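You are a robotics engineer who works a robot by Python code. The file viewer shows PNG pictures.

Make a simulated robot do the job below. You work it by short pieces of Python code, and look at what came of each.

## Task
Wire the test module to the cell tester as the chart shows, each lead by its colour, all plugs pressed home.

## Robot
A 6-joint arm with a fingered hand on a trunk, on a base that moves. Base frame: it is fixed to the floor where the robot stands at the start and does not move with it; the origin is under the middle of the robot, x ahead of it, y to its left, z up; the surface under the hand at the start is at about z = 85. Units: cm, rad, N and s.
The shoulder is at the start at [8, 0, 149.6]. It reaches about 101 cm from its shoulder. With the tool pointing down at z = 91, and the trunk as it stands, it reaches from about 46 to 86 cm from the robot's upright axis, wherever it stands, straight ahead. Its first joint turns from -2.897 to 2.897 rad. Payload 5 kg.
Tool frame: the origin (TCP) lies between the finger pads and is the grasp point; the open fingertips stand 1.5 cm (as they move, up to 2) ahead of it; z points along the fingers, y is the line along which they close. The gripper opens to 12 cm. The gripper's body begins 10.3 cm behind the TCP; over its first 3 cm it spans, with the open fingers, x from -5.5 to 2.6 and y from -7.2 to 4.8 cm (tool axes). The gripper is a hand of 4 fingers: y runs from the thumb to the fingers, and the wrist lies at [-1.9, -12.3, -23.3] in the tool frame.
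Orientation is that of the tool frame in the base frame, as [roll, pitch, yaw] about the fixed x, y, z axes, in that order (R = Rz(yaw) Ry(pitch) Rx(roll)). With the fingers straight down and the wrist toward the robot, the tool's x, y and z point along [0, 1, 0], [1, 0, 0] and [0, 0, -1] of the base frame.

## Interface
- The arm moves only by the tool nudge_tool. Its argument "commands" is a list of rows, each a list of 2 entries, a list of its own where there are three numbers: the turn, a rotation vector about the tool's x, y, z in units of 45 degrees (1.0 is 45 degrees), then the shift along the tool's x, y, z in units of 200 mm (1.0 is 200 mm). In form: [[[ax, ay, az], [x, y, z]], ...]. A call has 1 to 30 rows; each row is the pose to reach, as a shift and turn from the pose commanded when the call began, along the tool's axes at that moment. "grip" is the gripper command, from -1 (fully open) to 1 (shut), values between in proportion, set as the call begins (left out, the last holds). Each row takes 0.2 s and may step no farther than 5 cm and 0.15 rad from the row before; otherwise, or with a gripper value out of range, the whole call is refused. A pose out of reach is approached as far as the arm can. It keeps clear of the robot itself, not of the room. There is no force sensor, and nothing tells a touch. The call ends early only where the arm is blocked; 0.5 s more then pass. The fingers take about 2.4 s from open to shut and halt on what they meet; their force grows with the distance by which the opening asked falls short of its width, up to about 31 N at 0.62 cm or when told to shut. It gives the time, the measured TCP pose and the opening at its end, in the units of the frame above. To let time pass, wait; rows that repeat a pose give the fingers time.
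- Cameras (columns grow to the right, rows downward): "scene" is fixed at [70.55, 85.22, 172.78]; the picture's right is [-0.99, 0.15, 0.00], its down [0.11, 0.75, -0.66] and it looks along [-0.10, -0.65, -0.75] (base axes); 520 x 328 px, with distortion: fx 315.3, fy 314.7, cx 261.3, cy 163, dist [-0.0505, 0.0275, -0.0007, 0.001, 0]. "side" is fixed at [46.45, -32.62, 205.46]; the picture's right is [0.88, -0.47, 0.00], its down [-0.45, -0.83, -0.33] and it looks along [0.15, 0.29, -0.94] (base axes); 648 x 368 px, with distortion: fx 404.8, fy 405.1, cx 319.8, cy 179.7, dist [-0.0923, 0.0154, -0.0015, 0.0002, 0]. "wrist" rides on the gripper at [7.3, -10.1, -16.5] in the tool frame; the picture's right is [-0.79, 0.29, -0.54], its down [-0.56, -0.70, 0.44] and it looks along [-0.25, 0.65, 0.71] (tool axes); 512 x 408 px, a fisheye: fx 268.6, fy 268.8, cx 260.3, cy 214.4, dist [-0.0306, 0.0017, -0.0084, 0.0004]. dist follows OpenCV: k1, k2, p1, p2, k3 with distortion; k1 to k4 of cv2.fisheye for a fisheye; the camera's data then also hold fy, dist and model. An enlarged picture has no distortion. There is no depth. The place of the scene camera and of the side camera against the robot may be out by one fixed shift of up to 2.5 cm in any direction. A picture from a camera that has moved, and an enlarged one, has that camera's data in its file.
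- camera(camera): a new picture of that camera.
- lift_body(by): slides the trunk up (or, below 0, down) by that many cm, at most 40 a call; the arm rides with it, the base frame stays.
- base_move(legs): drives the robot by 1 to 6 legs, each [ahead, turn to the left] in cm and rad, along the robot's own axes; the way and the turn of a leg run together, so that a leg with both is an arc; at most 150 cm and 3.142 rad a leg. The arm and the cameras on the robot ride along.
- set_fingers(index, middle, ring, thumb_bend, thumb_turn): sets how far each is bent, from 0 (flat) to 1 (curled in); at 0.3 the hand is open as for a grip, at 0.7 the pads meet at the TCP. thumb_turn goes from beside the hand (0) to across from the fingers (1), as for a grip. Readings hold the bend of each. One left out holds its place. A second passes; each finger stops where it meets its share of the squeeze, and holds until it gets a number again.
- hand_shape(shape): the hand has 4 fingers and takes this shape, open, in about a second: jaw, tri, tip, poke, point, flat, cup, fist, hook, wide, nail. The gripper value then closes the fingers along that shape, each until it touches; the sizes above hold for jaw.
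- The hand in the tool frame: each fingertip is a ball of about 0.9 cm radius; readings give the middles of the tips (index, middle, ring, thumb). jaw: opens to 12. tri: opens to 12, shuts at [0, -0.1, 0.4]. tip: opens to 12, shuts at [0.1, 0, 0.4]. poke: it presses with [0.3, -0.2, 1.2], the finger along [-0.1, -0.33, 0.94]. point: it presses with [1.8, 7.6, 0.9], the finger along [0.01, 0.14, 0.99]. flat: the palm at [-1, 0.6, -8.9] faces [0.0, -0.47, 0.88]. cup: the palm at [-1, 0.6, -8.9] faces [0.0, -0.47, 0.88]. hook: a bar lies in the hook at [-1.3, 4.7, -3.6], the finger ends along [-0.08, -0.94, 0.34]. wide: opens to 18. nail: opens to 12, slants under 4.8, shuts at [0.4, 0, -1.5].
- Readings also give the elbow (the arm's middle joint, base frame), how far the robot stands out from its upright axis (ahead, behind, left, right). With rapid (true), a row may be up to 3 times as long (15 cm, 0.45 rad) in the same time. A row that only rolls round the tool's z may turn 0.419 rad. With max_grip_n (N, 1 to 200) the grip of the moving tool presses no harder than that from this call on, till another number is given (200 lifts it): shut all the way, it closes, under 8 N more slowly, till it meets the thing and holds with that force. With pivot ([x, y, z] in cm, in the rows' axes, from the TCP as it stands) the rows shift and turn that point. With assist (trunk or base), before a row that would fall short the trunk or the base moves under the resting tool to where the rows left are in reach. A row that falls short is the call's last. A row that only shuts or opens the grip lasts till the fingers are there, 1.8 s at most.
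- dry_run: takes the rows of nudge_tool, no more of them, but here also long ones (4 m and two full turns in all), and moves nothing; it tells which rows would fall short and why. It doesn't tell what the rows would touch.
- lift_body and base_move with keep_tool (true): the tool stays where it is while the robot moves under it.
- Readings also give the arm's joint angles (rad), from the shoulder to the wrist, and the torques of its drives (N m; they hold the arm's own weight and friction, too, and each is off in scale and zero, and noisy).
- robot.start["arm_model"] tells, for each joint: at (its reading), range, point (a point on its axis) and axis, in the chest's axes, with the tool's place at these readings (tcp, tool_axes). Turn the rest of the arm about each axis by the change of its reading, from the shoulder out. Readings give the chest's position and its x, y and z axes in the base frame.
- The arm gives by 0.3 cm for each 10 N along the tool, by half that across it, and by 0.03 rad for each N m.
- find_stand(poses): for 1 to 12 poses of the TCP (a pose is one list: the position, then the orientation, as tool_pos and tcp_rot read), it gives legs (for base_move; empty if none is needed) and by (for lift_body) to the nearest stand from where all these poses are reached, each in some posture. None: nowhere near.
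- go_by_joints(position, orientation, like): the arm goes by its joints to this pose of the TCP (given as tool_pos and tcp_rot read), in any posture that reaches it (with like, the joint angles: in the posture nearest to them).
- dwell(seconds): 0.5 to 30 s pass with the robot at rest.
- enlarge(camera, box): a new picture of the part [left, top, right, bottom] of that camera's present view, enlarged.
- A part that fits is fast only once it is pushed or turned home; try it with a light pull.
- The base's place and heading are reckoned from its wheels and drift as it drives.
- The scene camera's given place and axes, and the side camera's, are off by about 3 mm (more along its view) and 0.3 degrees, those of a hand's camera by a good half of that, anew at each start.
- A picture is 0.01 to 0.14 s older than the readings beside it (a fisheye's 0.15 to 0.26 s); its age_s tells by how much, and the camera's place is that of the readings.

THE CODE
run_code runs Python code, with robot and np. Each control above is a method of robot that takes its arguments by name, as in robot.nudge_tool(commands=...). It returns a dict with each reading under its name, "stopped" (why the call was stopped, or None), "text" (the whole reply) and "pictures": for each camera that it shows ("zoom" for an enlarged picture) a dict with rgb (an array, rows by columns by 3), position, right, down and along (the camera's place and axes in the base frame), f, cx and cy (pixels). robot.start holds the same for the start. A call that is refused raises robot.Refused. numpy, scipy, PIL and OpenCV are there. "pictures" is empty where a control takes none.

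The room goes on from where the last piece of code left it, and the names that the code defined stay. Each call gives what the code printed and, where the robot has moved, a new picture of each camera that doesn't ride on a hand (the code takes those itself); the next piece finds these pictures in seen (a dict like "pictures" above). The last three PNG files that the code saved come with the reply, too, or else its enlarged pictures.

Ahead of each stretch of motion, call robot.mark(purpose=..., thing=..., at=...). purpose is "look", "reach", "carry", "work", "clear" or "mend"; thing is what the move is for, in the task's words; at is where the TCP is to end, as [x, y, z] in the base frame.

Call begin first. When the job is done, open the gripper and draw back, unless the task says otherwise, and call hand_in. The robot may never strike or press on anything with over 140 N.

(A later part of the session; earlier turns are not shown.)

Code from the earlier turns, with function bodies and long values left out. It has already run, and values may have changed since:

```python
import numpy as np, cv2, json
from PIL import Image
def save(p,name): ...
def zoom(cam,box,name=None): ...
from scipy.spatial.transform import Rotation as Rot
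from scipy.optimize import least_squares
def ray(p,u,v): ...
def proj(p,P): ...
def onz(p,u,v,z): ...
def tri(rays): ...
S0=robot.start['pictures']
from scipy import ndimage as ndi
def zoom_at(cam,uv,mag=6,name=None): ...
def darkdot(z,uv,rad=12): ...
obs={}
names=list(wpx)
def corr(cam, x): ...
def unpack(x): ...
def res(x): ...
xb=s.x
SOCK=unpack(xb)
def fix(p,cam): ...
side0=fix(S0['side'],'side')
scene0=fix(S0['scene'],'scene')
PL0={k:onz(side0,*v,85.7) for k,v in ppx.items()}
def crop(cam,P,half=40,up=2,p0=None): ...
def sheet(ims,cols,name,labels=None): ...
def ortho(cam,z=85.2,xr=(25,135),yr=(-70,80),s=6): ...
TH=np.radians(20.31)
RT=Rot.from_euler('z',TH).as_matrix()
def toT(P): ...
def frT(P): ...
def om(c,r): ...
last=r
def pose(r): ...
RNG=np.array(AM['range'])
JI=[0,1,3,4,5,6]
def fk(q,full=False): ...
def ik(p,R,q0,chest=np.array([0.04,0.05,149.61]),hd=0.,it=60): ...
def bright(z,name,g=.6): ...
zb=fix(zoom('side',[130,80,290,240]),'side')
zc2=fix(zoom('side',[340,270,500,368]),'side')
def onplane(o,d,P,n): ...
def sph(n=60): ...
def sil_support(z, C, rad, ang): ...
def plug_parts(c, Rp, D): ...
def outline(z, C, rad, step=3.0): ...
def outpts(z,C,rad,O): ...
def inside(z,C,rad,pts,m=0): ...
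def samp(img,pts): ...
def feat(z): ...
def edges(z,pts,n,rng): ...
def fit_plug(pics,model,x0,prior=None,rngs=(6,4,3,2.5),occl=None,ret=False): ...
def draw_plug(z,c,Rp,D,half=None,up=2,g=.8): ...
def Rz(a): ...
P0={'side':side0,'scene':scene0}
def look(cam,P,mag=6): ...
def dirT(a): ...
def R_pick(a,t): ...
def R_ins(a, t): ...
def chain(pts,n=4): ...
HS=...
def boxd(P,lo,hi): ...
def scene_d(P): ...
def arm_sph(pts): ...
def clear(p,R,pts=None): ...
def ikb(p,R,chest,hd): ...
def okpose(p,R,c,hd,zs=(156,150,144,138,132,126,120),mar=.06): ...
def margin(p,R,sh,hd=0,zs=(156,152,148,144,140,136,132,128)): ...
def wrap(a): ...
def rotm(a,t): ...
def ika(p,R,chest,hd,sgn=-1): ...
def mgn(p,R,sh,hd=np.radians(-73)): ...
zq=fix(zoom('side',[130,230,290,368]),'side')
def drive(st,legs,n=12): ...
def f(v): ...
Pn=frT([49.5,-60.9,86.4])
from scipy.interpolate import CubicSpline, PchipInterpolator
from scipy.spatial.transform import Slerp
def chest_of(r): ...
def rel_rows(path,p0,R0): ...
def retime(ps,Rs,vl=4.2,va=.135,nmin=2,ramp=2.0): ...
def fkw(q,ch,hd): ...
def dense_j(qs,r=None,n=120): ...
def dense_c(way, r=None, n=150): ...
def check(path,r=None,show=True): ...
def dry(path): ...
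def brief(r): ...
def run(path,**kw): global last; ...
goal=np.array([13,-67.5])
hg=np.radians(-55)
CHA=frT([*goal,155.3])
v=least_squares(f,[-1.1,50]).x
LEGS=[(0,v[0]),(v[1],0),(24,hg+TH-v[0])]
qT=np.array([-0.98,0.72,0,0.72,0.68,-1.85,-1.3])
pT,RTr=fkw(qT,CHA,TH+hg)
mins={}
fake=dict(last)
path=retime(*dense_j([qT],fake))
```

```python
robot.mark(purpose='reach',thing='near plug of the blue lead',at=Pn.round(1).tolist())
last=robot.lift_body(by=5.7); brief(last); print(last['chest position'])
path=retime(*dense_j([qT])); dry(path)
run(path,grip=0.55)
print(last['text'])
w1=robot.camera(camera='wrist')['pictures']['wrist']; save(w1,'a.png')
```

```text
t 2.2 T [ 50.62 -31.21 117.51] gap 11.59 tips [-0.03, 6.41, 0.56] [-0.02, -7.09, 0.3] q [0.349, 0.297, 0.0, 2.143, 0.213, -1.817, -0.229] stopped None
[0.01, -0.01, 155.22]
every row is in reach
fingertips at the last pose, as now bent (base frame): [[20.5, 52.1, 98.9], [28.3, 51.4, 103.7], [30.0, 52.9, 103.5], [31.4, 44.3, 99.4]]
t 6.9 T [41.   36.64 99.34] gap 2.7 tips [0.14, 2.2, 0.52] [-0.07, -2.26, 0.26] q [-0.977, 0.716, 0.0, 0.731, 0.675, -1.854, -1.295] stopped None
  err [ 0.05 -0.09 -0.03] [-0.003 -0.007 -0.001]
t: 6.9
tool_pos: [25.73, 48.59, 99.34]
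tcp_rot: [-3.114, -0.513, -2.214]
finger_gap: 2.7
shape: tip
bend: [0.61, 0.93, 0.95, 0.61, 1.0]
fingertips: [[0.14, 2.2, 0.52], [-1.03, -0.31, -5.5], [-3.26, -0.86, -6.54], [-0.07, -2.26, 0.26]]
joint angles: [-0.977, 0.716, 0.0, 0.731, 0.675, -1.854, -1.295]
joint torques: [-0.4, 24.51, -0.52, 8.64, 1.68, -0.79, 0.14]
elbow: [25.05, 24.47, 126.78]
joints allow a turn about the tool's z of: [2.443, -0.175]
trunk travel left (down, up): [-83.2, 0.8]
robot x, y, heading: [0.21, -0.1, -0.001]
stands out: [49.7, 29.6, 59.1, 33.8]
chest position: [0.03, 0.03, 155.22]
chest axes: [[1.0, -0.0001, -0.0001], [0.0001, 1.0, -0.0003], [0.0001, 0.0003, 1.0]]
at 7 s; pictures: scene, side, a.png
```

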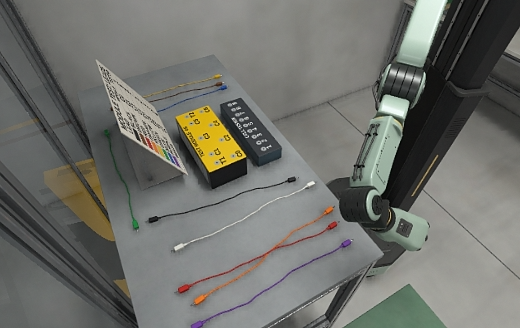

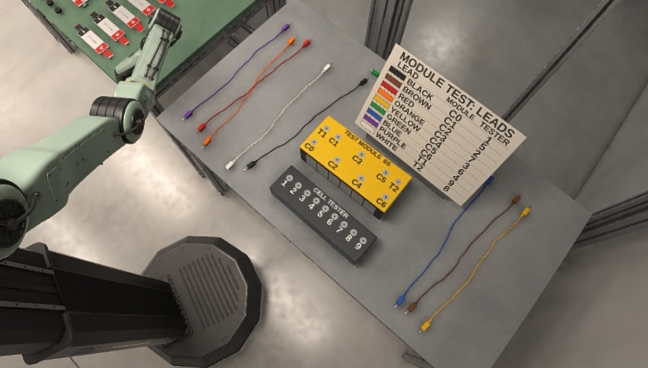

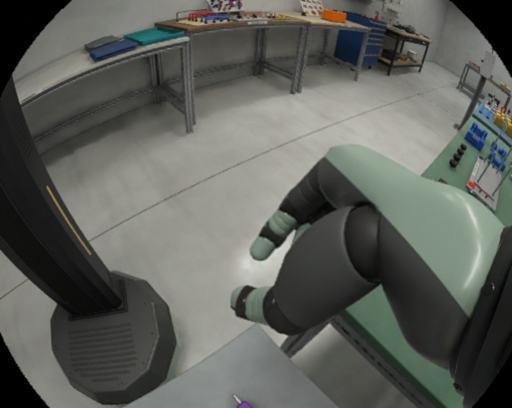

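```python
CAL=[]   # (stand, cam, name, raw ray, tool pose)
for k in names:
    for cam in ('scene','side','wrist'):
        if cam=='side':
            z=zoom_at(cam,proj(side0,SOCK[k])[0]); c,n=darkdot(z,proj(fix(z,cam),SOCK[k])[0],8); obs[k][cam]=ray(z,*c)
        CAL.append((0,cam,k,obs[k][cam],pose(robot.start)))
zw1=zoom('wrist',[205,320,290,405],'a.png'); pose_w1=pose(last)
zw1b=zoom('wrist',[215,215,330,330],'b.png')
cor=frT([41.5,37.2,85.2]); q1=crop('side',cor,55); q2=crop('scene',cor,55)
sheet([q1['rgb'],q2['rgb']],2,'c.png')
last=robot.base_move(legs=[[float(a),float(b)] for a,b in LEGS]); print(last['text']); brief(last)
c,h=chest_of(last); print(toT(c),np.degrees(h-TH))
```

```text
t: 15.0
tool_pos: [82.68, -35.24, 99.4]
tcp_rot: [-3.119, -0.512, -2.822]
finger_gap: 2.7
shape: tip
bend: [0.61, 0.93, 0.95, 0.61, 1.0]
fingertips: [[0.14, 2.2, 0.52], [-1.03, -0.31, -5.5], [-3.26, -0.86, -6.54], [-0.07, -2.26, 0.26]]
joint angles: [-0.977, 0.717, 0.0, 0.726, 0.674, -1.855, -1.302]
joint torques: [0.05, 24.57, -0.96, 8.42, 1.53, -0.78, 0.13]
elbow: [67.77, -54.39, 127.13]
trunk travel left (down, up): [-83.2, 0.8]
robot x, y, heading: [33.68, -60.08, -0.612]
stands out: [49.6, 29.6, 59.0, 33.8]
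chest position: [33.52, -59.91, 155.31]
chest axes: [[0.8164, -0.5775, 0.001], [0.5775, 0.8164, 0.0002], [-0.0009, 0.0004, 1.0]]
t 15.0 T [ 65.31 -61.75  99.4 ] gap 2.7 tips [0.14, 2.2, 0.52] [-0.07, -2.26, 0.26] q [-0.977, 0.717, 0.0, 0.726, 0.674, -1.855, -1.302] stopped None
[ 10.641 -67.82  155.31 ] -55.584589154647645
at 15 s; pictures: scene, side, a.png, b.png, c.png
```

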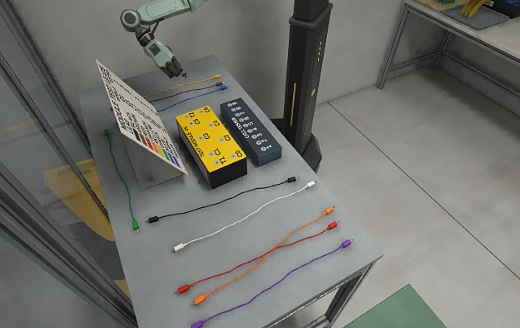

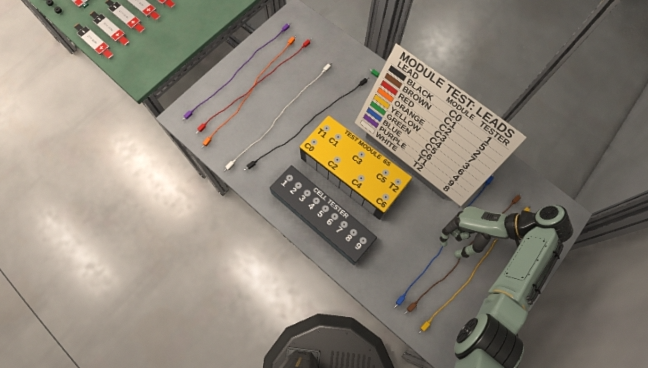

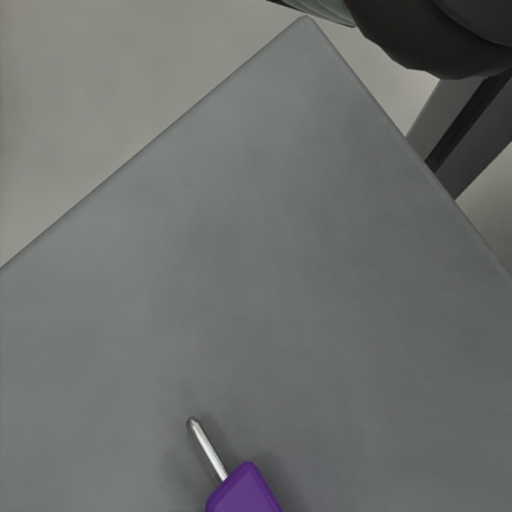

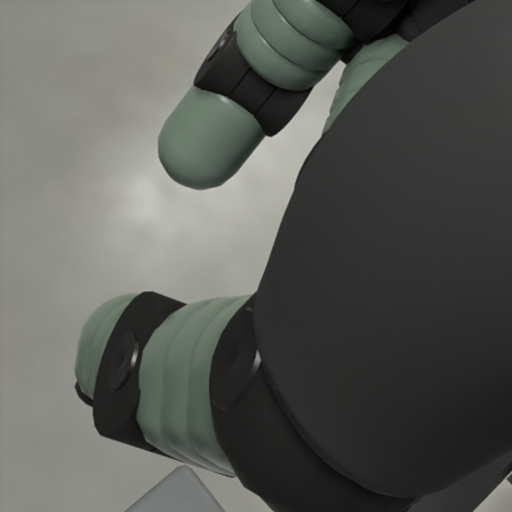

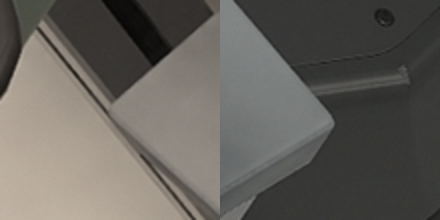

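```python
w=robot.camera(camera='wrist')['pictures']['wrist']; wf=fix(w,'wrist')
im=w['rgb'].copy()
for k,P in list(SOCK.items())+[(k,np.r_[PL0[k+'_fit'][:2],85.86]) for k in ('blue_n','brown_n','yellow_n')]:
    uv=proj(wf,P)[0]; cv2.circle(im,(int(uv[0]),int(uv[1])),1,(255,0,0),-1)
Image.fromarray(cv2.resize(im,None,fx=1.6,fy=1.6)).save('a.png')
uv=proj(wf,np.r_[PL0['brown_n_fit'][:2],85.86])[0]; print(uv)
zoom_at('wrist',uv,4,'b.png');
```

```text
[132.318 301.407]
at 15 s; pictures: a.png, b.png
```

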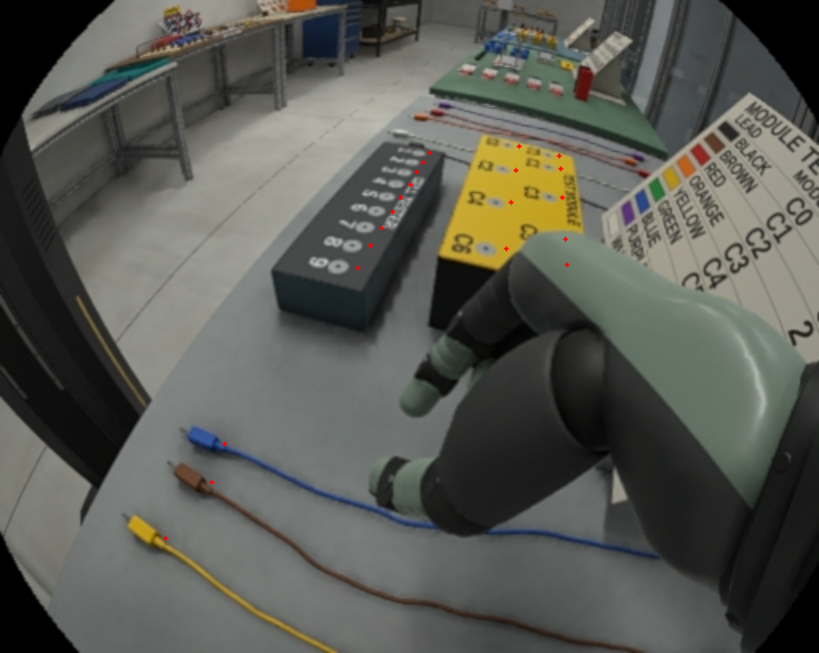

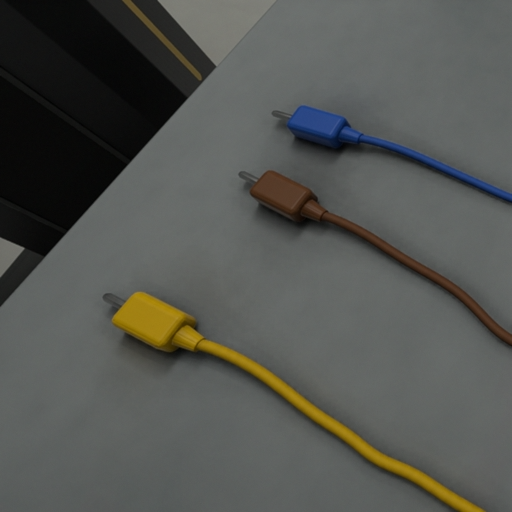

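```python
def camR(p): return np.c_[p['right'],p['down'],p['along']]
for pic,(p_,R_) in ((S0['wrist'],pose(robot.start)),(w1,pose_w1),(w,pose(last))):
    print(R_.T@(pic['position']-p_),Rot.from_matrix(R_.T@camR(pic)).as_rotvec().round(4))
px={'9':(339,266),'8':(352,245),'7':(365,227),'6':(376,211),'5':(387,196),'4':(396,184),'C6':(486,248),'C4':(495,202),'C2':(501,170),'C3':(534,197)}
def disc(z,uv,Pw=None):
    # middle of the grey disc around a hole, from its dark dot
    return darkdot(z,uv,16)
ims=[];new=[]
for k,uv in px.items():
    uv=np.array(uv)/1.6; o,d=ray(w,*uv); z=zoom_at('wrist',uv); c,n=darkdot(z,proj(z,o+40*d)[0],14)
    new.append((1,'wrist',k,ray(z,*c),pose(last)))
    im=z['rgb'].copy(); cv2.circle(im,(int(round(c[0])),int(round(c[1]))),0,(255,0,0),-1); ims.append(cv2.resize(im[int(c[1])-30:int(c[1])+30,int(c[0])-50:int(c[0])+50],None,fx=2,fy=2))
sheet(ims,5,'a.png',list(px))
def blob(z,uv,op=6,thr=.5):
    F=feat(z)[...,:3]; ref=np.median(F[int(uv[1])-3:int(uv[1])+4,int(uv[0])-3:int(uv[0])+4].reshape(-1,3),0); bg=np.median(F.reshape(-1,3),0)
    u=(ref-bg); t=((F-bg)@u)/(u@u); perp=np.linalg.norm(F-bg-t[...,None]*u,axis=2)/np.linalg.norm(u)
    m=(t>thr)&(perp<.45); m=ndi.binary_fill_holes(m); m=ndi.binary_opening(m,structure=cv2.getStructuringElement(cv2.MORPH_ELLIPSE,(2*op+1,2*op+1)))
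    lab,_=ndi.label(m); m=lab==lab[int(uv[1]),int(uv[0])]; cy,cx=ndi.center_of_mass(m); return np.array([cx,cy]),m
ims=[]; WP={}
for k,uv,a in (('blue_n',(204,438),182),('brown_n',(190,476),175),('yellow_n',(144,531),177)):
    uv=np.array(uv)/1.6; o,d=ray(w,*uv); z=zoom_at('wrist',uv); c,m=blob(z,proj(z,o+40*d)[0],12); X=onz(z,*c,85.86); WP[k]=z
    def model(x): return np.r_[x[:2],85.86],Rz(x[2]),dict(L=x[3],W=x[4],r=x[5],pl=x[6],pr=.17)
    x,rms=fit_plug([z],model,np.r_[X[:2],TH+np.radians(a),2.66,1.33,.27,1.45],prior=lambda x:(x[3:]-[2.66,1.33,.27,1.45])/.2,rngs=(6,5,4,3,2.5))
    print(k,toT(np.r_[x[:2],0]),np.degrees(x[2]-TH),x[3:],rms); ims.append(draw_plug(z,*model(x),half=100))
sheet(ims,3,'b.png')
```

```text
[  7.189 -10.291 -16.387] [-0.612  0.839  2.454]
[  7.168 -10.305 -16.458] [-0.609  0.841  2.453]
[  7.325 -10.068 -16.411] [-0.606  0.839  2.455]
blue_n [ 47.525 -61.382   0.   ] 180.66616899769565 [2.785 1.392 0.313 1.39 ] 0.3749879272044449
brown_n [ 48.143 -65.042   0.   ] 172.69211937417128 [2.784 1.388 0.324 1.393] 0.45139241448720846
yellow_n [ 46.46  -71.216   0.   ] 175.04049479884097 [2.854 1.348 0.328 1.342] 0.4355875611003173
at 15 s; pictures: a.png, b.png
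```

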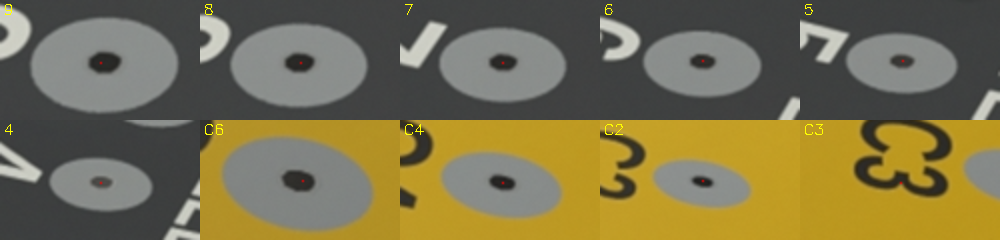

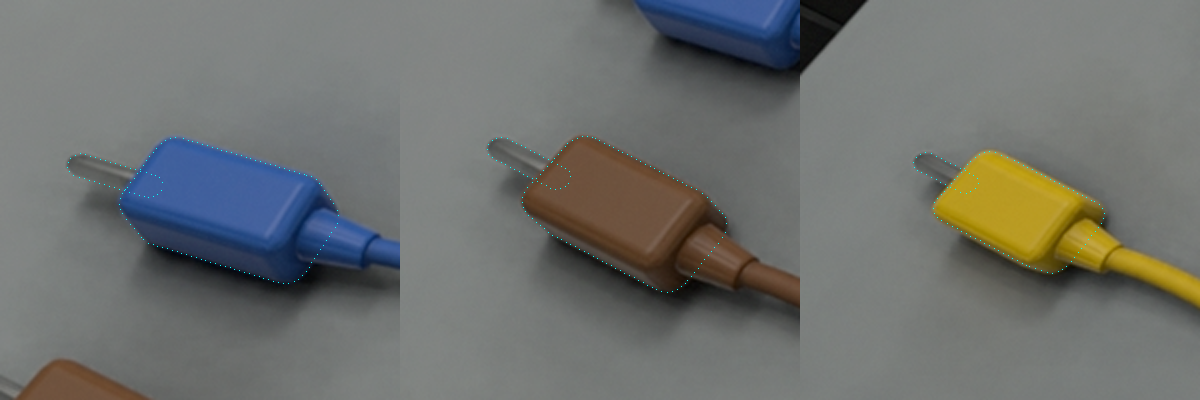

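```python
DIM=dict(L=2.8,W=1.4,r=0.32,pl=1.4,pr=0.17)
def darkdot(z,uv,rad=12,dist=None):
    g=np.asarray(z['rgb']).astype(float).mean(2)
    s=z['f']*.2/dist if dist else 4.
    gs=ndi.gaussian_filter(g,max(1.2,s*.35))-ndi.gaussian_filter(g,max(4,s*1.3))
    u,v=int(round(uv[0])),int(round(uv[1]))
    sub=gs[max(v-rad,0):v+rad+1,max(u-rad,0):u+rad+1]
    j,i=np.unravel_index(sub.argmin(),sub.shape); u=max(u-rad,0)+i; v=max(v-rad,0)+j
    r=int(max(8,2.2*s)); G=np.pad(g,r,mode='edge'); sub=G[v:v+2*r+1,u:u+2*r+1]
    bg=np.percentile(sub,65); lo=np.percentile(sub[r-1:r+2,r-1:r+2],30)
    w=np.clip(((bg-sub)/max(bg-lo,1)-0.3)/.4,0,1)
    lab,n=ndi.label(w>0); w=w*(lab==lab[r,r])
    yy,xx=np.mgrid[-r:r+1,-r:r+1]
    return np.array([u+(w*xx).sum()/w.sum(),v+(w*yy).sum()/w.sum()]),w.sum()
VIEWS=[dict(stand=0,o=S0['wrist']['position'],Rt=pose(robot.start)[1]),dict(stand=0,o=w1['position'],Rt=pose_w1[1]),dict(stand=1,o=w['position'],Rt=pose(last)[1])]
OB=[(c if c!='wrist' else 0,k,r_[1]) for s_,c,k,r_,_ in CAL]
for k,uv in px.items():
    if k=='C3': continue
    uv=np.array(uv)/1.6; o,d=ray(w,*uv); z=zoom_at('wrist',uv); c,n=darkdot(z,proj(z,o+40*d)[0],14,np.linalg.norm(SOCK[k]-o)); OB.append((2,k,ray(z,*c)[1]))
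XP={}
def centre_ray(z,X,az,op):
    o=z['position']; c,m=blob(z,proj(z,X)[0],op); X=onz(z,*c,X[2]); d=(X-o)/np.linalg.norm(X-o)
    def model(x): return x[:3],Rz(x[3]),DIM
    x,rms=fit_plug([z],model,np.r_[X,az],prior=lambda x:np.array([(x[2]-X[2])/.1]),rngs=(4,3,2.5,2.5))
    return (x[:3]-o)/np.linalg.norm(x[:3]-o),x,draw_plug(z,*model(x),half=55)
ims=[]
for k,a in (('blue_n',181),('brown_n',173),('yellow_n',175),('red_n',183),('orange_n',188),('purple_n',181),('red_f',-2),('orange_f',10),('green_l',92)):
    X=np.r_[PL0[k+'_fit'][:2],85.86] if k+'_fit' in PL0 else PL0[k]; XP[k]=X
    for cam in ('side','scene'):
        z=look(cam,X); d,x,im=centre_ray(z,X,TH+np.radians(a),6); ims.append(im)
        OB.append((cam,k,corr(cam,xb)[1].inv().apply(d)))
    if k in WP:
        d,x,im=centre_ray(WP[k],X-frT([2,.5,0]),TH+np.radians(a-2),12); OB.append((2,k,d))
sheet(ims,6,'a.png')
def bundle(verbose=True):
    global xb,SOCK,STAND,HE,XPT,VN,side0,scene0,P0
    ns=max(v['stand'] for v in VIEWS); nv=len(VIEWS); xk=list(XP)
    i1=45; i2=i1+3*ns; i3=i2+6*nv
    def pts(x):
        P=unpack(x)
        for i,k in enumerate(xk): P[k]=np.r_[x[i3+1+2*i:i3+3+2*i],x[i3]]
        return P
    def stand(x,s): return np.zeros(3) if s==0 else x[i1+3*s-3:i1+3*s]
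    def rs(x):
        P=pts(x); r=[]; C={}
        for cam in ('side','scene'):
            dp,R=corr(cam,x); C[cam]=(S0[cam]['position']+dp,R.as_matrix())
        for j,v in enumerate(VIEWS):
            st=stand(x,v['stand']); n=x[i2+6*j:i2+6*j+6]
            C[j]=(Rz(st[2])@(v['o']+v['Rt']@x[15:18]+n[:3])+[st[0],st[1],0],Rz(st[2])@Rot.from_rotvec(v['Rt']@x[18:21]+n[3:]).as_matrix())
            r+=list(n[:3]/.08)+list(n[3:]/.0015)
        for c,k,d in OB:
            o,R=C[c]; e=np.cross(P[k]-o,R@d)/(.015 if k in SOCK else .04); r+=list(e/(1+e@e/9)**.25)
        r+=list(x[:3]/1.5)
        for i,(s,a) in enumerate(((.25,.004),(.25,.004),(.13,.0025))): r+=list(x[3+6*i:6+6*i]/s)+list(x[6+6*i:9+6*i]/a)
        return np.array(r)
    x0=np.r_[xb[:45],np.concatenate([STAND[s] for s in range(1,ns+1)]),np.zeros(6*nv),85.86,np.concatenate([XP[k][:2] for k in xk])]
    s=least_squares(rs,x0,x_scale='jac',max_nfev=30); xb=s.x[:45]; SOCK=unpack(xb); XPT=pts(s.x)
    STAND={k:stand(s.x,k).copy() for k in range(ns+1)}; VN=s.x[i2:i3].reshape(-1,6)
    side0=fix(S0['side'],'side'); scene0=fix(S0['scene'],'scene'); P0={'side':side0,'scene':scene0}
    sd=np.sqrt(np.diag(np.linalg.inv(s.jac.T@s.jac)))
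    if verbose: print('rms',np.sqrt(np.mean(s.fun**2)).round(2),'he',xb[15:21],sd[15:18],'z mod,tes,plug',xb[21:23],s.x[i3].round(3),sd[21].round(2),'stands',STAND,'\n',VN)
STAND={0:np.zeros(3),1:np.array([1.5,1,0])}
bundle()
print({k:toT(XPT[k]).round(2) for k in XP})
# fingertips seen by the wrist camera
p_,R_=pose_w1; zt=dict(zw1b); zt['position']=p_+R_@np.array([7.3,-10.1,-16.5]); im=zt['rgb'].copy()
for t in (last['fingertips'][0],last['fingertips'][3]):
    C=np.array([p_+R_@np.array(t)]); 
    for q in outpts(zt,C,.9,outline(zt,C,.9,4))[0]: cv2.circle(im,(int(round(q[0])),int(round(q[1]))),0,(0,255,255),-1)
Image.fromarray(cv2.resize(im[60:460,40:340],None,fx=2,fy=2)).save('b.png')
```

```text
rms 0.44 he [-0.01   0.016  0.     0.    -0.001 -0.   ] [0.116 0.13  0.129] z mod,tes,plug [94.782 90.982] 85.838 0.16 stands {0: array([0., 0., 0.]), 1: array([1.353, 0.576, 0.008])} 
 [[ 0.006  0.002  0.009 -0.     0.    -0.   ]
 [ 0.    -0.     0.    -0.    -0.    -0.   ]
 [-0.    -0.    -0.011  0.     0.    -0.   ]]
{'blue_n': array([ 49.55, -60.91,  85.84]), 'brown_n': array([ 50.19, -64.57,  85.84]), 'yellow_n': array([ 48.56, -70.76,  85.84]), 'red_n': array([49.42, 22.35, 85.84]), 'orange_n': array([47.11, 17.25, 85.84]), 'purple_n': array([49.59, 29.38, 85.84]), 'red_f': array([97.48, 18.83, 85.84]), 'orange_f': array([94.7 , 23.67, 85.84]), 'green_l': array([104.08,  -7.55,  85.84])}
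at 15 s; pictures: a.png, b.png
```

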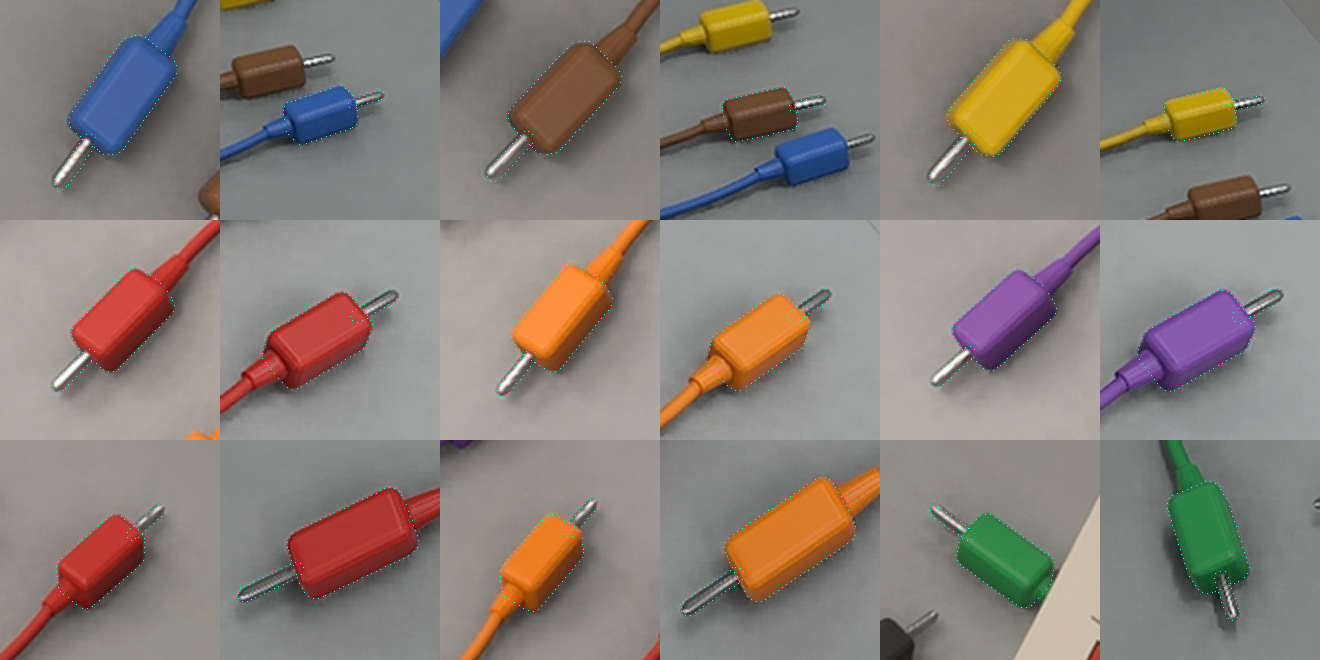

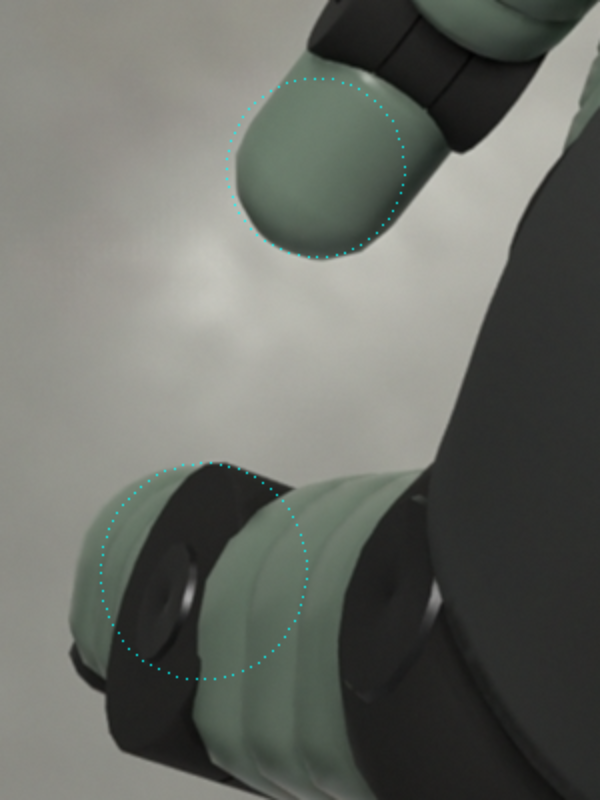

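```python
CUR=1
def toW(p,R=None):
    s=STAND[CUR]; q=Rz(s[2])@np.array(p,float)+[s[0],s[1],0]
    return q if R is None else (q,Rz(s[2])@R)
def toO(p):
    s=STAND[CUR]; return Rz(-s[2])@(np.array(p,float)-[s[0],s[1],0])
def poseO(r): return np.array(r['tool_pos'],float),Rot.from_euler('xyz',r['tcp_rot']).as_matrix()
def pose(r): return toW(*poseO(r))
def chest_of(r):
    A=np.array(r['chest axes']); return toW(r['chest position']),np.arctan2(A[0][1],A[0][0])+STAND[CUR][2]
def fixw(z):
    Rt=poseO(last)[1]; q=dict(z); Rc=Rz(STAND[CUR][2])@Rot.from_rotvec(Rt@xb[18:21]).as_matrix()
    q['position']=toW(z['position']+Rt@xb[15:18]); M=Rc@Rot.from_matrix(camR(z)).as_matrix()
    q['right'],q['down'],q['along']=M.T; return q
def wpic(): return fixw(robot.camera(camera='wrist')['pictures']['wrist'])
def wlook(P,mag=6,w=None):
    w=w or wpic(); return fixw(zoom_at('wrist',proj(w,P)[0],mag))
def mark(purpose,thing,p): robot.mark(purpose=purpose,thing=thing,at=[round(float(a),1) for a in toO(p)])
ZT=85.14; ZP=85.84
def pick_pose(c,az,t,back=.5,side=0.,dz=1.17):
    R=R_pick(az,t); p=np.r_[c[:2],ZT+dz]-dirT(az)*back+R[:,1]*side
    return p,R
print(toT(chest_of(last)[0]),np.degrees(chest_of(last)[1]-TH))
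Pk,Rk=pick_pose(XPT['blue_n'],181.3,46,side=.15)
pre=Pk-Rk[:,2]*3.2
qpre=ika(pre,Rk,*chest_of(last))[0]
ps,Rs=dense_j([qpre]); path=retime(ps,Rs,vl=3.5); check(path); check([(Pk,Rk)]); print([toT(p).round(1) for p,R in path]); dry(path+[(Pk,Rk)])
```

```text
[ 12.655 -67.662 155.31 ] -55.1238486711803
rows 8 joint margin 0.16 at 0 max dq 0.05 {'table': 2.9, 'mod': 14.5, 'tes': 11.1, 'chart': 12.1, 'arm': 13.9} q end [-0.99  0.6   0.    0.43  0.67 -1.78 -1.4 ]
rows 1 joint margin 0.26 at 0 max dq 0.00 {'table': 0.7, 'mod': 15.1, 'tes': 11.2, 'chart': 18.9, 'arm': 11.7} q end [-0.99  0.56  0.    0.44  0.66 -1.75 -1.43]
[array([ 66.7, -61.1,  98.8]), array([ 65. , -61. ,  97.3]), array([ 62.7, -60.9,  95.3]), array([ 60.2, -60.9,  93.4]), array([ 57.7, -60.8,  91.6]), array([ 55.1, -60.7,  90. ]), array([ 53. , -60.7,  88.9]), array([ 52.3, -60.7,  88.5])]
every row is in reach
fingertips at the last pose, as now bent (base frame): [[65.2, -39.0, 86.1], [70.9, -39.5, 89.4], [73.2, -39.2, 88.5], [67.0, -43.1, 86.2]]
at 15 s; pictures: scene, side
```

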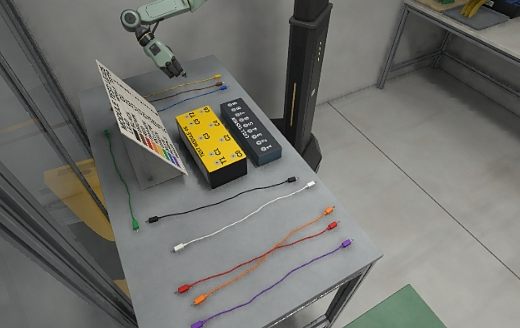

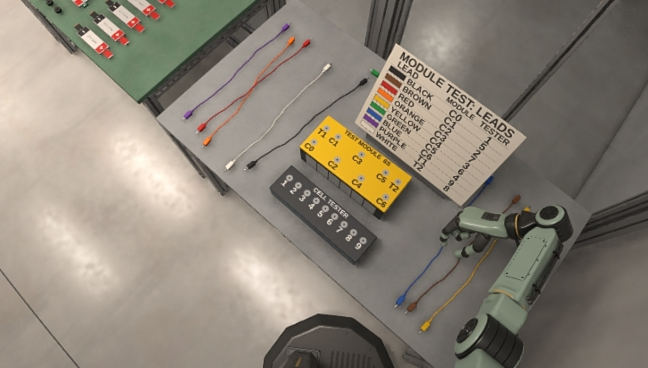

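```python
mark('reach','near plug of the blue lead',Pk)
run(path,grip=0.65)
def tips_overlay(z,im,r=None,up=1):
    r=r or last; p_,R_=pose(r)
    for t,rad in ((r['fingertips'][0],.83),(r['fingertips'][3],.94)):
        C=np.array([p_+R_@np.array(t)])
        for q in (outpts(z,C,rad,outline(z,C,rad,4))[0]+.5)*up-.5: cv2.circle(im,(int(round(q[0])),int(round(q[1]))),0,(255,255,0),-1)
    return im
w=wpic(); z=wlook((XPT['blue_n']+pose(last)[0])/2,4,w)
im=draw_plug(z,XPT['blue_n'],Rz(TH+np.radians(181.3)),DIM,up=2); tips_overlay(z,im,up=2); Image.fromarray(im).save('a.png')
p_,R_=pose(last); print(R_.T@(w['position']-p_),Rot.from_matrix(R_.T@camR(w)).as_rotvec().round(4))
```

```text
t 17.1 T [ 52.33 -60.88  88.59] gap 2.24 tips [0.16, 1.95, 0.45] [-0.11, -2.02, 0.36] q [-0.991, 0.578, 0.0, 0.487, 0.672, -1.798, -1.384] stopped None
  err [-0.01 -0.16  0.07] [-0.002 -0.004 -0.004]
[  7.174  -9.892 -16.413] [-0.609  0.836  2.449]
at 17 s; pictures: scene, side, a.png
```

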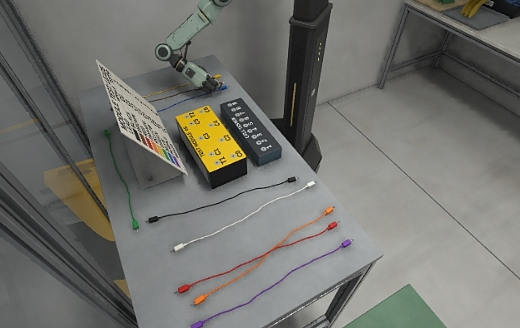

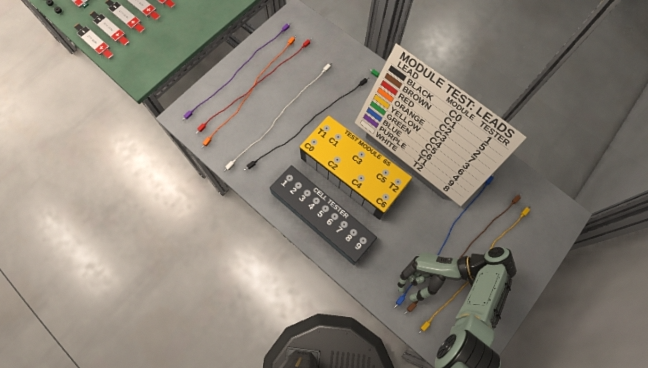

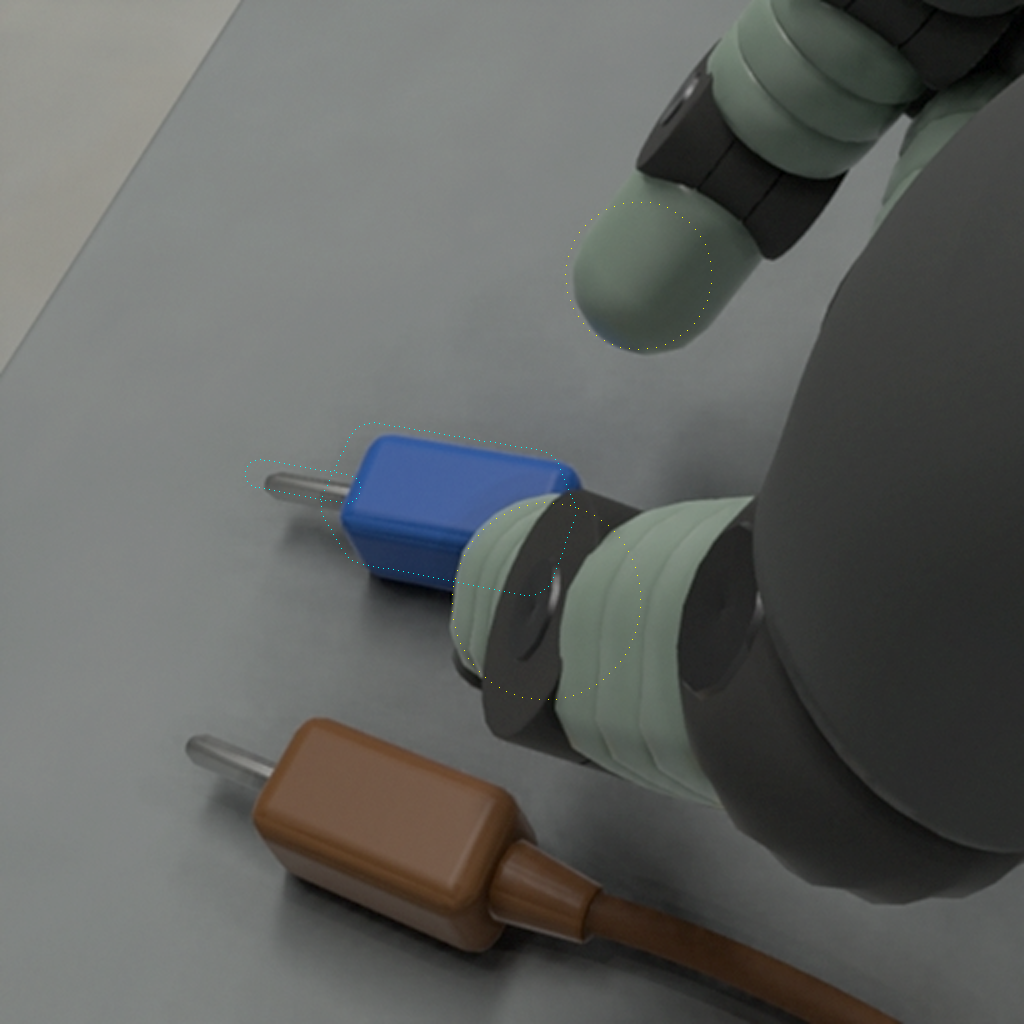

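```python
RC=Rot.from_rotvec([[-0.612,0.839,2.454],[-0.609,0.841,2.453],[-0.606,0.839,2.455],[-0.609,0.836,2.449]]).mean().as_matrix(); CT=np.array([7.25,-10.12,-16.45])
def fixw(z,r=None):
    p_,R_=pose(r or last); q=dict(z); q['position']=p_+R_@CT; q['right'],q['down'],q['along']=(R_@RC).T; return q
def fit_tip(z,r,i,angs,rad0):
    p_,R_=pose(r); C=np.array([p_+R_@np.array(r['fingertips'][i])]); x=np.array([0,0,rad0])
    for rng in (8,5,4):
        O=np.array([(0,0,0,a,0) for a in np.radians(angs)]); f=lambda x: outpts(z,C+x[0]*z['right']+x[1]*z['down'],x[2],O)
        pts,n,_=f(x); off,g=edges(z,pts,n,rng); tg=pts+n*off[:,None]
        x=least_squares(lambda x:((f(x)[0]-tg)*n).sum(1),x,loss='soft_l1').x
    return x
w=wpic(); p_,R_=pose(last)
z=wlook(p_+R_@np.array(last['fingertips'][0]),6,w); print('index',fit_tip(z,last,0,np.arange(50,205,4),.83))
c_=CUR; CUR=0; r1=dict(tool_pos=pose_w1[0],tcp_rot=Rot.from_matrix(pose_w1[1]).as_euler('xyz'),fingertips=[[0.14,2.2,0.52]]); print('index',fit_tip(fixw(zw1b,r1),r1,0,np.arange(50,205,4),.83)); CUR=c_
def tip_occl(r=None):
    p_,R_=pose(r or last); T=np.array((r or last)['fingertips'])
    th=np.array([T[3],T[3]+[0,-.5,-2.2]]); th2=np.array([T[3]+[0,-.5,-2.2],[.3,-3.5,-6]]); th3=np.array([[.3,-3.5,-6],[.5,-4,-10]]); ix=np.array([T[0],T[0]+[0,1,-1.8]])
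    return [(th@R_.T+p_,1.12),(th2@R_.T+p_,1.4),(th3@R_.T+p_,2.1),(ix@R_.T+p_,.95)]
def lying(X,az,w=None,sz=.15,rngs=(14,10,7,5,4,3),starts=((0,0),)):
    z=wlook(X+dirT(az)*.5,6,w); best=None
    def model(x): return x[:3],Rz(x[3]),DIM
    for a,b in starts:
        x,s=fit_plug([z],model,np.r_[X+a*dirT(az)+b*dirT(az+90),TH+np.radians(az)],prior=lambda x:np.array([(x[2]-X[2])/sz]),rngs=rngs,occl=tip_occl(),ret=True)
        rms=np.sqrt(np.mean(s.fun**2))
        if best is None or rms<best[1]: best=(x,rms)
    x,rms=best; print('lying T',toT(x[:3]).round(2),'az %.1f rms %.2f'%(np.degrees(x[3]-TH),rms))
    return x[:3],np.degrees(x[3]-TH),draw_plug(z,*model(x),half=150,up=1.5)
a=lying(XPT['blue_n']+frT([.25,-.1,0]),181.3,w); b=lying(XPT['brown_n']+frT([.25,-.1,0]),173.2,w); c=lying(XPT['yellow_n']+frT([.25,-.1,0]),175.5,w)
sheet([a[2],b[2],c[2]],3,'a.png')
```

```text
index [-0.013  0.069  0.826]
index [0.063 0.134 0.875]
lying T [ 49.86 -61.32  86.02] az 174.3 rms 1.00
lying T [ 50.43 -64.82  85.83] az 169.5 rms 1.11
lying T [ 48.68 -71.06  85.69] az 175.2 rms 0.51
at 17 s; pictures: a.png
```

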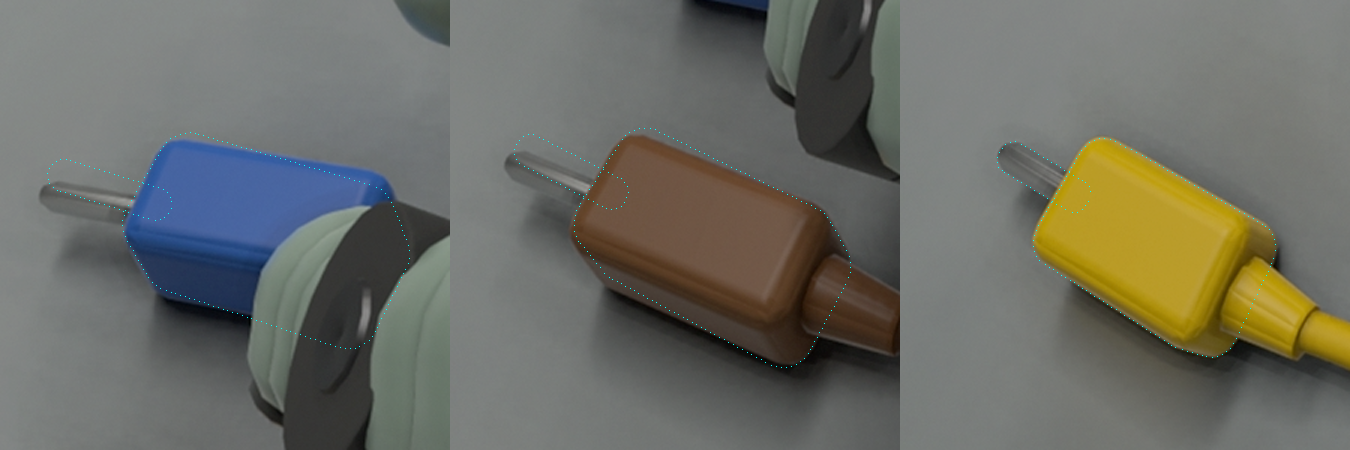

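```python
CT=CT-RC[:,0]*0.01-RC[:,1]*0.08
import itertools
def vis_outline(z,c,Rp,D,occl,sc):
    parts=plug_parts(c,Rp,D); res_=[]
    for pi,(C,rad) in enumerate(parts):
        O=outline(z,C,rad,(2.5 if pi==0 else 2.5)*sc); pts,n,P=outpts(z,C,rad,O)
        h,w=z['rgb'].shape[:2]; ok=(pts[:,0]>4)&(pts[:,0]<w-5)&(pts[:,1]>4)&(pts[:,1]<h-5)
        ok&=~inside(z,*parts[1-pi],pts,2*sc)
        if pi==0: ok&=~inside(z,np.array([[-D['L']/2,0,0],[-D['L']/2-1.2,0,0]])@Rp.T+c,.42,pts,1)
        for (Co,ro) in occl or []:
            if np.linalg.norm(Co.mean(0)-z['position'])<np.linalg.norm(c-z['position'])+.3: ok&=~inside(z,Co,ro,pts,2)
        res_.append(O[ok])
    return res_
def gradim(z,sig):
    k='g%.1f'%sig
    if k not in z:
        F=feat(z); z[k]=(ndi.gaussian_filter(F,(sig,sig,0),order=(0,1,0))*sig,ndi.gaussian_filter(F,(sig,sig,0),order=(1,0,0))*sig)
    return z[k]
def coarse(z,model,x0,offs,shift_cm,occl=None):
    # offs: list of parameter offsets; the image shift is searched densely. returns x, image shift
    c,Rp,D=model(x0); ppc=z['f']/((c-z['position'])@z['along']); sc=max(1,ppc/30); gx,gy=gradim(z,round(1.3*sc,1)); h,w=gx.shape[:2]
    st=max(1,int(1.2*sc)); m=int(shift_cm*ppc/st); S=np.array(list(itertools.product(range(-m,m+1),repeat=2)))*st; best=(-1,)
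    for o in offs:
        x=np.array(x0)+o; c,Rp,D=model(x); parts=plug_parts(c,Rp,D); Os=vis_outline(z,c,Rp,D,occl,sc)
        pn=[outpts(z,*parts[i],Os[i])[:2] for i in (0,1) if len(Os[i])]; pts=np.vstack([a for a,b in pn]); n=np.vstack([b for a,b in pn])
        U=np.clip(np.rint(pts[None,:,0]+S[:,None,0]).astype(int),0,w-1); V=np.clip(np.rint(pts[None,:,1]+S[:,None,1]).astype(int),0,h-1)
        g=np.linalg.norm(gx[V,U]*n[None,:,0:1]+gy[V,U]*n[None,:,1:2],axis=2)
        s=np.tanh(g/.12).mean(1)-.02*(S**2).sum(1)/(shift_cm*ppc)**2; k=s.argmax()
        if s[k]>best[0]: best=(s[k],x,S[k]/ppc)
    return best
def lying(X,az,w=None,sz=.15,cam='wrist',sh=.6,daz=(-4,-2,0,2,4),quiet=False):
    z=wlook(X+dirT(az)*.5,6,w) if cam=='wrist' else look(cam,X); occl=tip_occl() if cam=='wrist' else None
    def model(x): return x[:3],Rz(x[3]),DIM
    s,x,d=coarse(z,model,np.r_[X,TH+np.radians(az)],[np.r_[0,0,0,np.radians(a)] for a in daz],sh,occl)
    Y=x[:3]+d[0]*z['right']+d[1]*z['down']; x[:3]=onz(z,*proj(z,Y)[0],X[2])
    x,rms=fit_plug([z],model,x,prior=lambda x:np.array([(x[2]-X[2])/sz]),rngs=(3,2.5,2,2),occl=occl)
    if not quiet: print('lying T',toT(x[:3]).round(2),'az %.1f rms %.2f score %.2f'%(np.degrees(x[3]-TH),rms,s))
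    return x[:3],np.degrees(x[3]-TH),(draw_plug(z,*model(x),half=150,up=1.2) if cam=='wrist' else draw_plug(z,*model(x),half=60,up=3))
w=wpic()
a=lying(XPT['blue_n'],181.3,w); b=lying(XPT['brown_n'],173.2,w); c=lying(XPT['yellow_n'],175.5,w)
sheet([a[2],b[2],c[2]],3,'a.png')
```

```text
lying T [ 49.81 -61.17  85.94] az 181.1 rms 0.54 score 0.82
lying T [ 50.37 -64.77  85.81] az 173.1 rms 0.32 score 0.85
lying T [ 48.68 -71.01  85.75] az 175.1 rms 0.49 score 0.88
at 17 s; pictures: a.png
```

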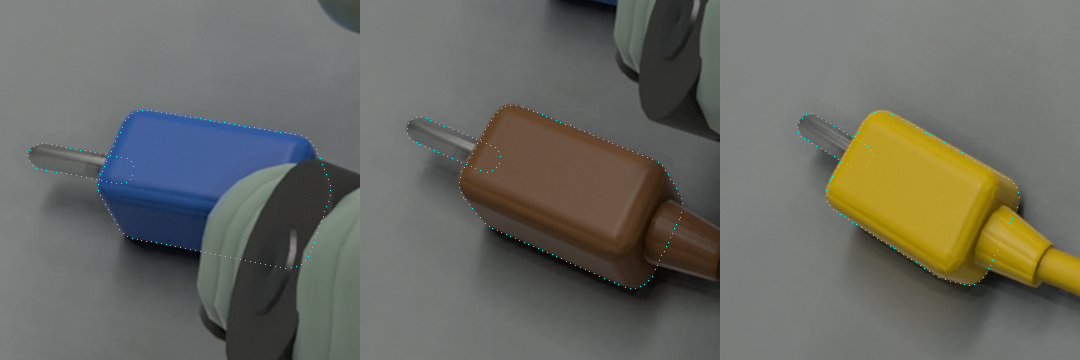

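```python
def line(p1,R1=None,vl=1.5,ramp=1.,nmin=2):
    p0,R0=pose(last); R1=R0 if R1 is None else R1
    return retime([p0,p1],[R0,R1],vl=vl,ramp=ramp,nmin=nmin)
HOLD=[[[0,0,0],[0,0,0]]]
def grip(g,**kw):
    global last
    last=robot.nudge_tool(commands=HOLD,grip=g,**kw); brief(last); return last
Pk,Rk=pick_pose(frT([49.76,-61.11,85.82]),181.2,46,side=.12,dz=1.19)
run(line(Pk,Rk,vl=1.2)); print(last['joint torques'])
z=wlook(Pk,4); Image.fromarray(z['rgb']).save('a.png')
zz=look('scene',Pk); save(zz,'b.png')
```

```text
t 18.2 T [ 50.24 -60.8   86.38] gap 2.26 tips [0.16, 1.95, 0.45] [0.12, -1.98, 0.23] q [-0.991, 0.578, 0.0, 0.403, 0.665, -1.74, -1.435] stopped None
  err [-0.02  0.17  0.05] [0.001 0.004 0.002]
[-0.5, 18.61, -0.65, 5.24, 0.97, -1.0, -0.09]
at 18 s; pictures: scene, side, a.png, b.png
```

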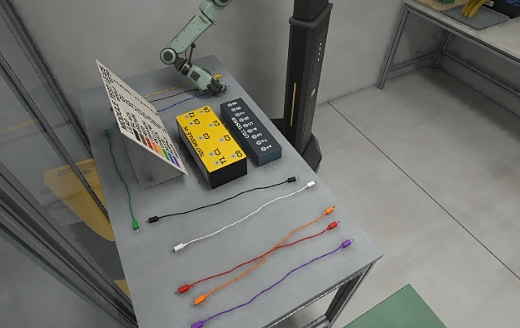

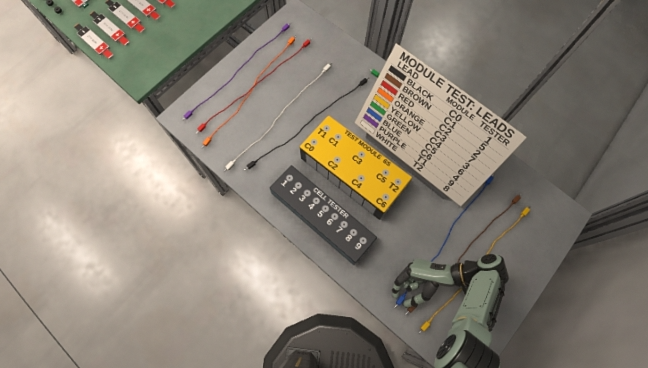

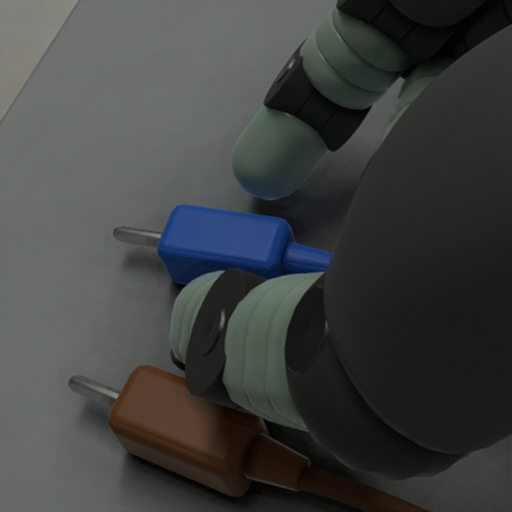

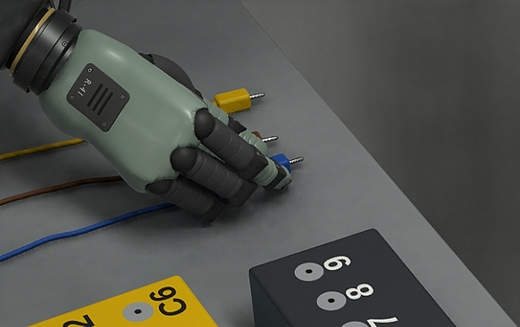

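```python
w=wpic()
a=lying(frT([49.76,-61.11,85.82]),181.3,w,daz=range(-8,9,2)); b=lying(frT([50.37,-64.77,85.82]),173.2,w,daz=range(-8,9,2)); c=lying(XPT['yellow_n'],175.5,w)
sheet([a[2],b[2],c[2]],3,'a.png')
p_,R_=pose(last); print([toT(p_+R_@np.array(t)).round(2) for t in last['fingertips']])
q=crop('side',Pk,70,3); save(q,'b.png')
```

```text
lying T [ 49.37 -61.    85.55] az 181.8 rms 0.60 score 0.74
lying T [ 50.   -64.84  85.58] az 173.3 rms 0.45 score 0.76
lying T [ 48.37 -70.9   85.5 ] az 175.4 rms 0.48 score 0.88
[array([ 49.76, -58.86,  86.19]), array([ 54.92, -61.02,  89.44]), array([ 57.25, -61.5 ,  88.52]), array([ 50.03, -62.79,  86.3 ])]
at 18 s; pictures: a.png, b.png
```

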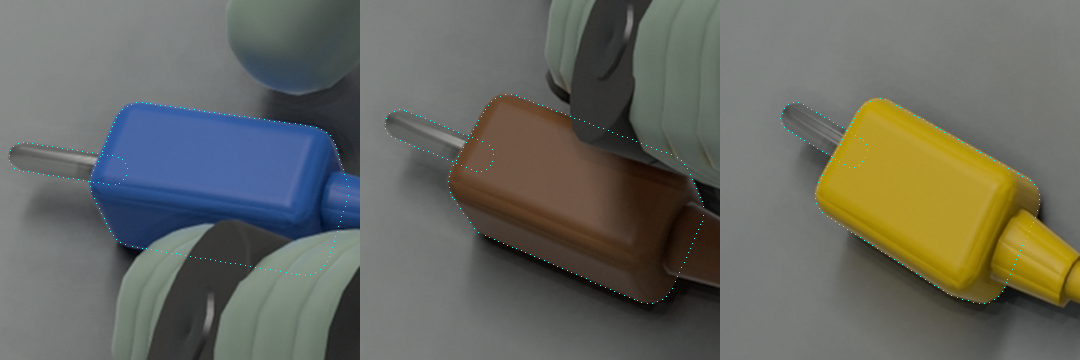

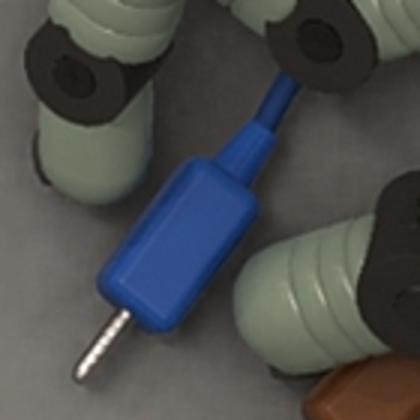

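```python
def rel(rows,**kw):
    global last
    last=robot.nudge_tool(commands=[[list(np.array(a,float)/(np.pi/4)),list(np.array(b,float)/20)] for a,b in rows],**kw); brief(last); print('  tq',last['joint torques']); return last
Z3=[0,0,0]
rel([(Z3,[0,.25,0]),(Z3,[0,.5,0])],grip=0.72)
w=wpic()
a=lying(frT([49.6,-60.7,85.7]),181.3,w,daz=range(-8,9,2)); b=lying(frT([50.2,-64.8,85.7]),173.2,w,daz=range(-8,9,2)); c=lying(frT([48.5,-70.9,85.7]),175.5,w)
sheet([a[2],b[2],c[2]],3,'a.png')
p_,R_=pose(last); print([toT(p_+R_@np.array(t)).round(2) for t in last['fingertips']])
q=crop('side',Pk,70,3); save(q,'b.png')
```

```text
t 19.0 T [ 50.24 -60.36  86.35] gap 1.96 tips [0.75, 1.43, 0.25] [0.14, -1.13, 0.25] q [-1.0, 0.583, 0.0, 0.389, 0.67, -1.728, -1.435] stopped None
  tq [0.02, 19.4, -0.93, 6.34, 1.35, -1.06, 0.0]
lying T [ 49.7  -60.35  85.82] az 184.4 rms 0.72 score 0.69
lying T [ 50.28 -64.96  85.79] az 173.5 rms 0.46 score 0.84
lying T [ 48.74 -70.97  85.87] az 175.5 rms 0.56 score 0.89
[array([ 49.51, -58.95,  86.72]), array([ 55.37, -60.77,  89.74]), array([ 57.57, -61.08,  88.76]), array([ 49.99, -61.49,  86.28])]
at 19 s; pictures: scene, side, a.png, b.png
```

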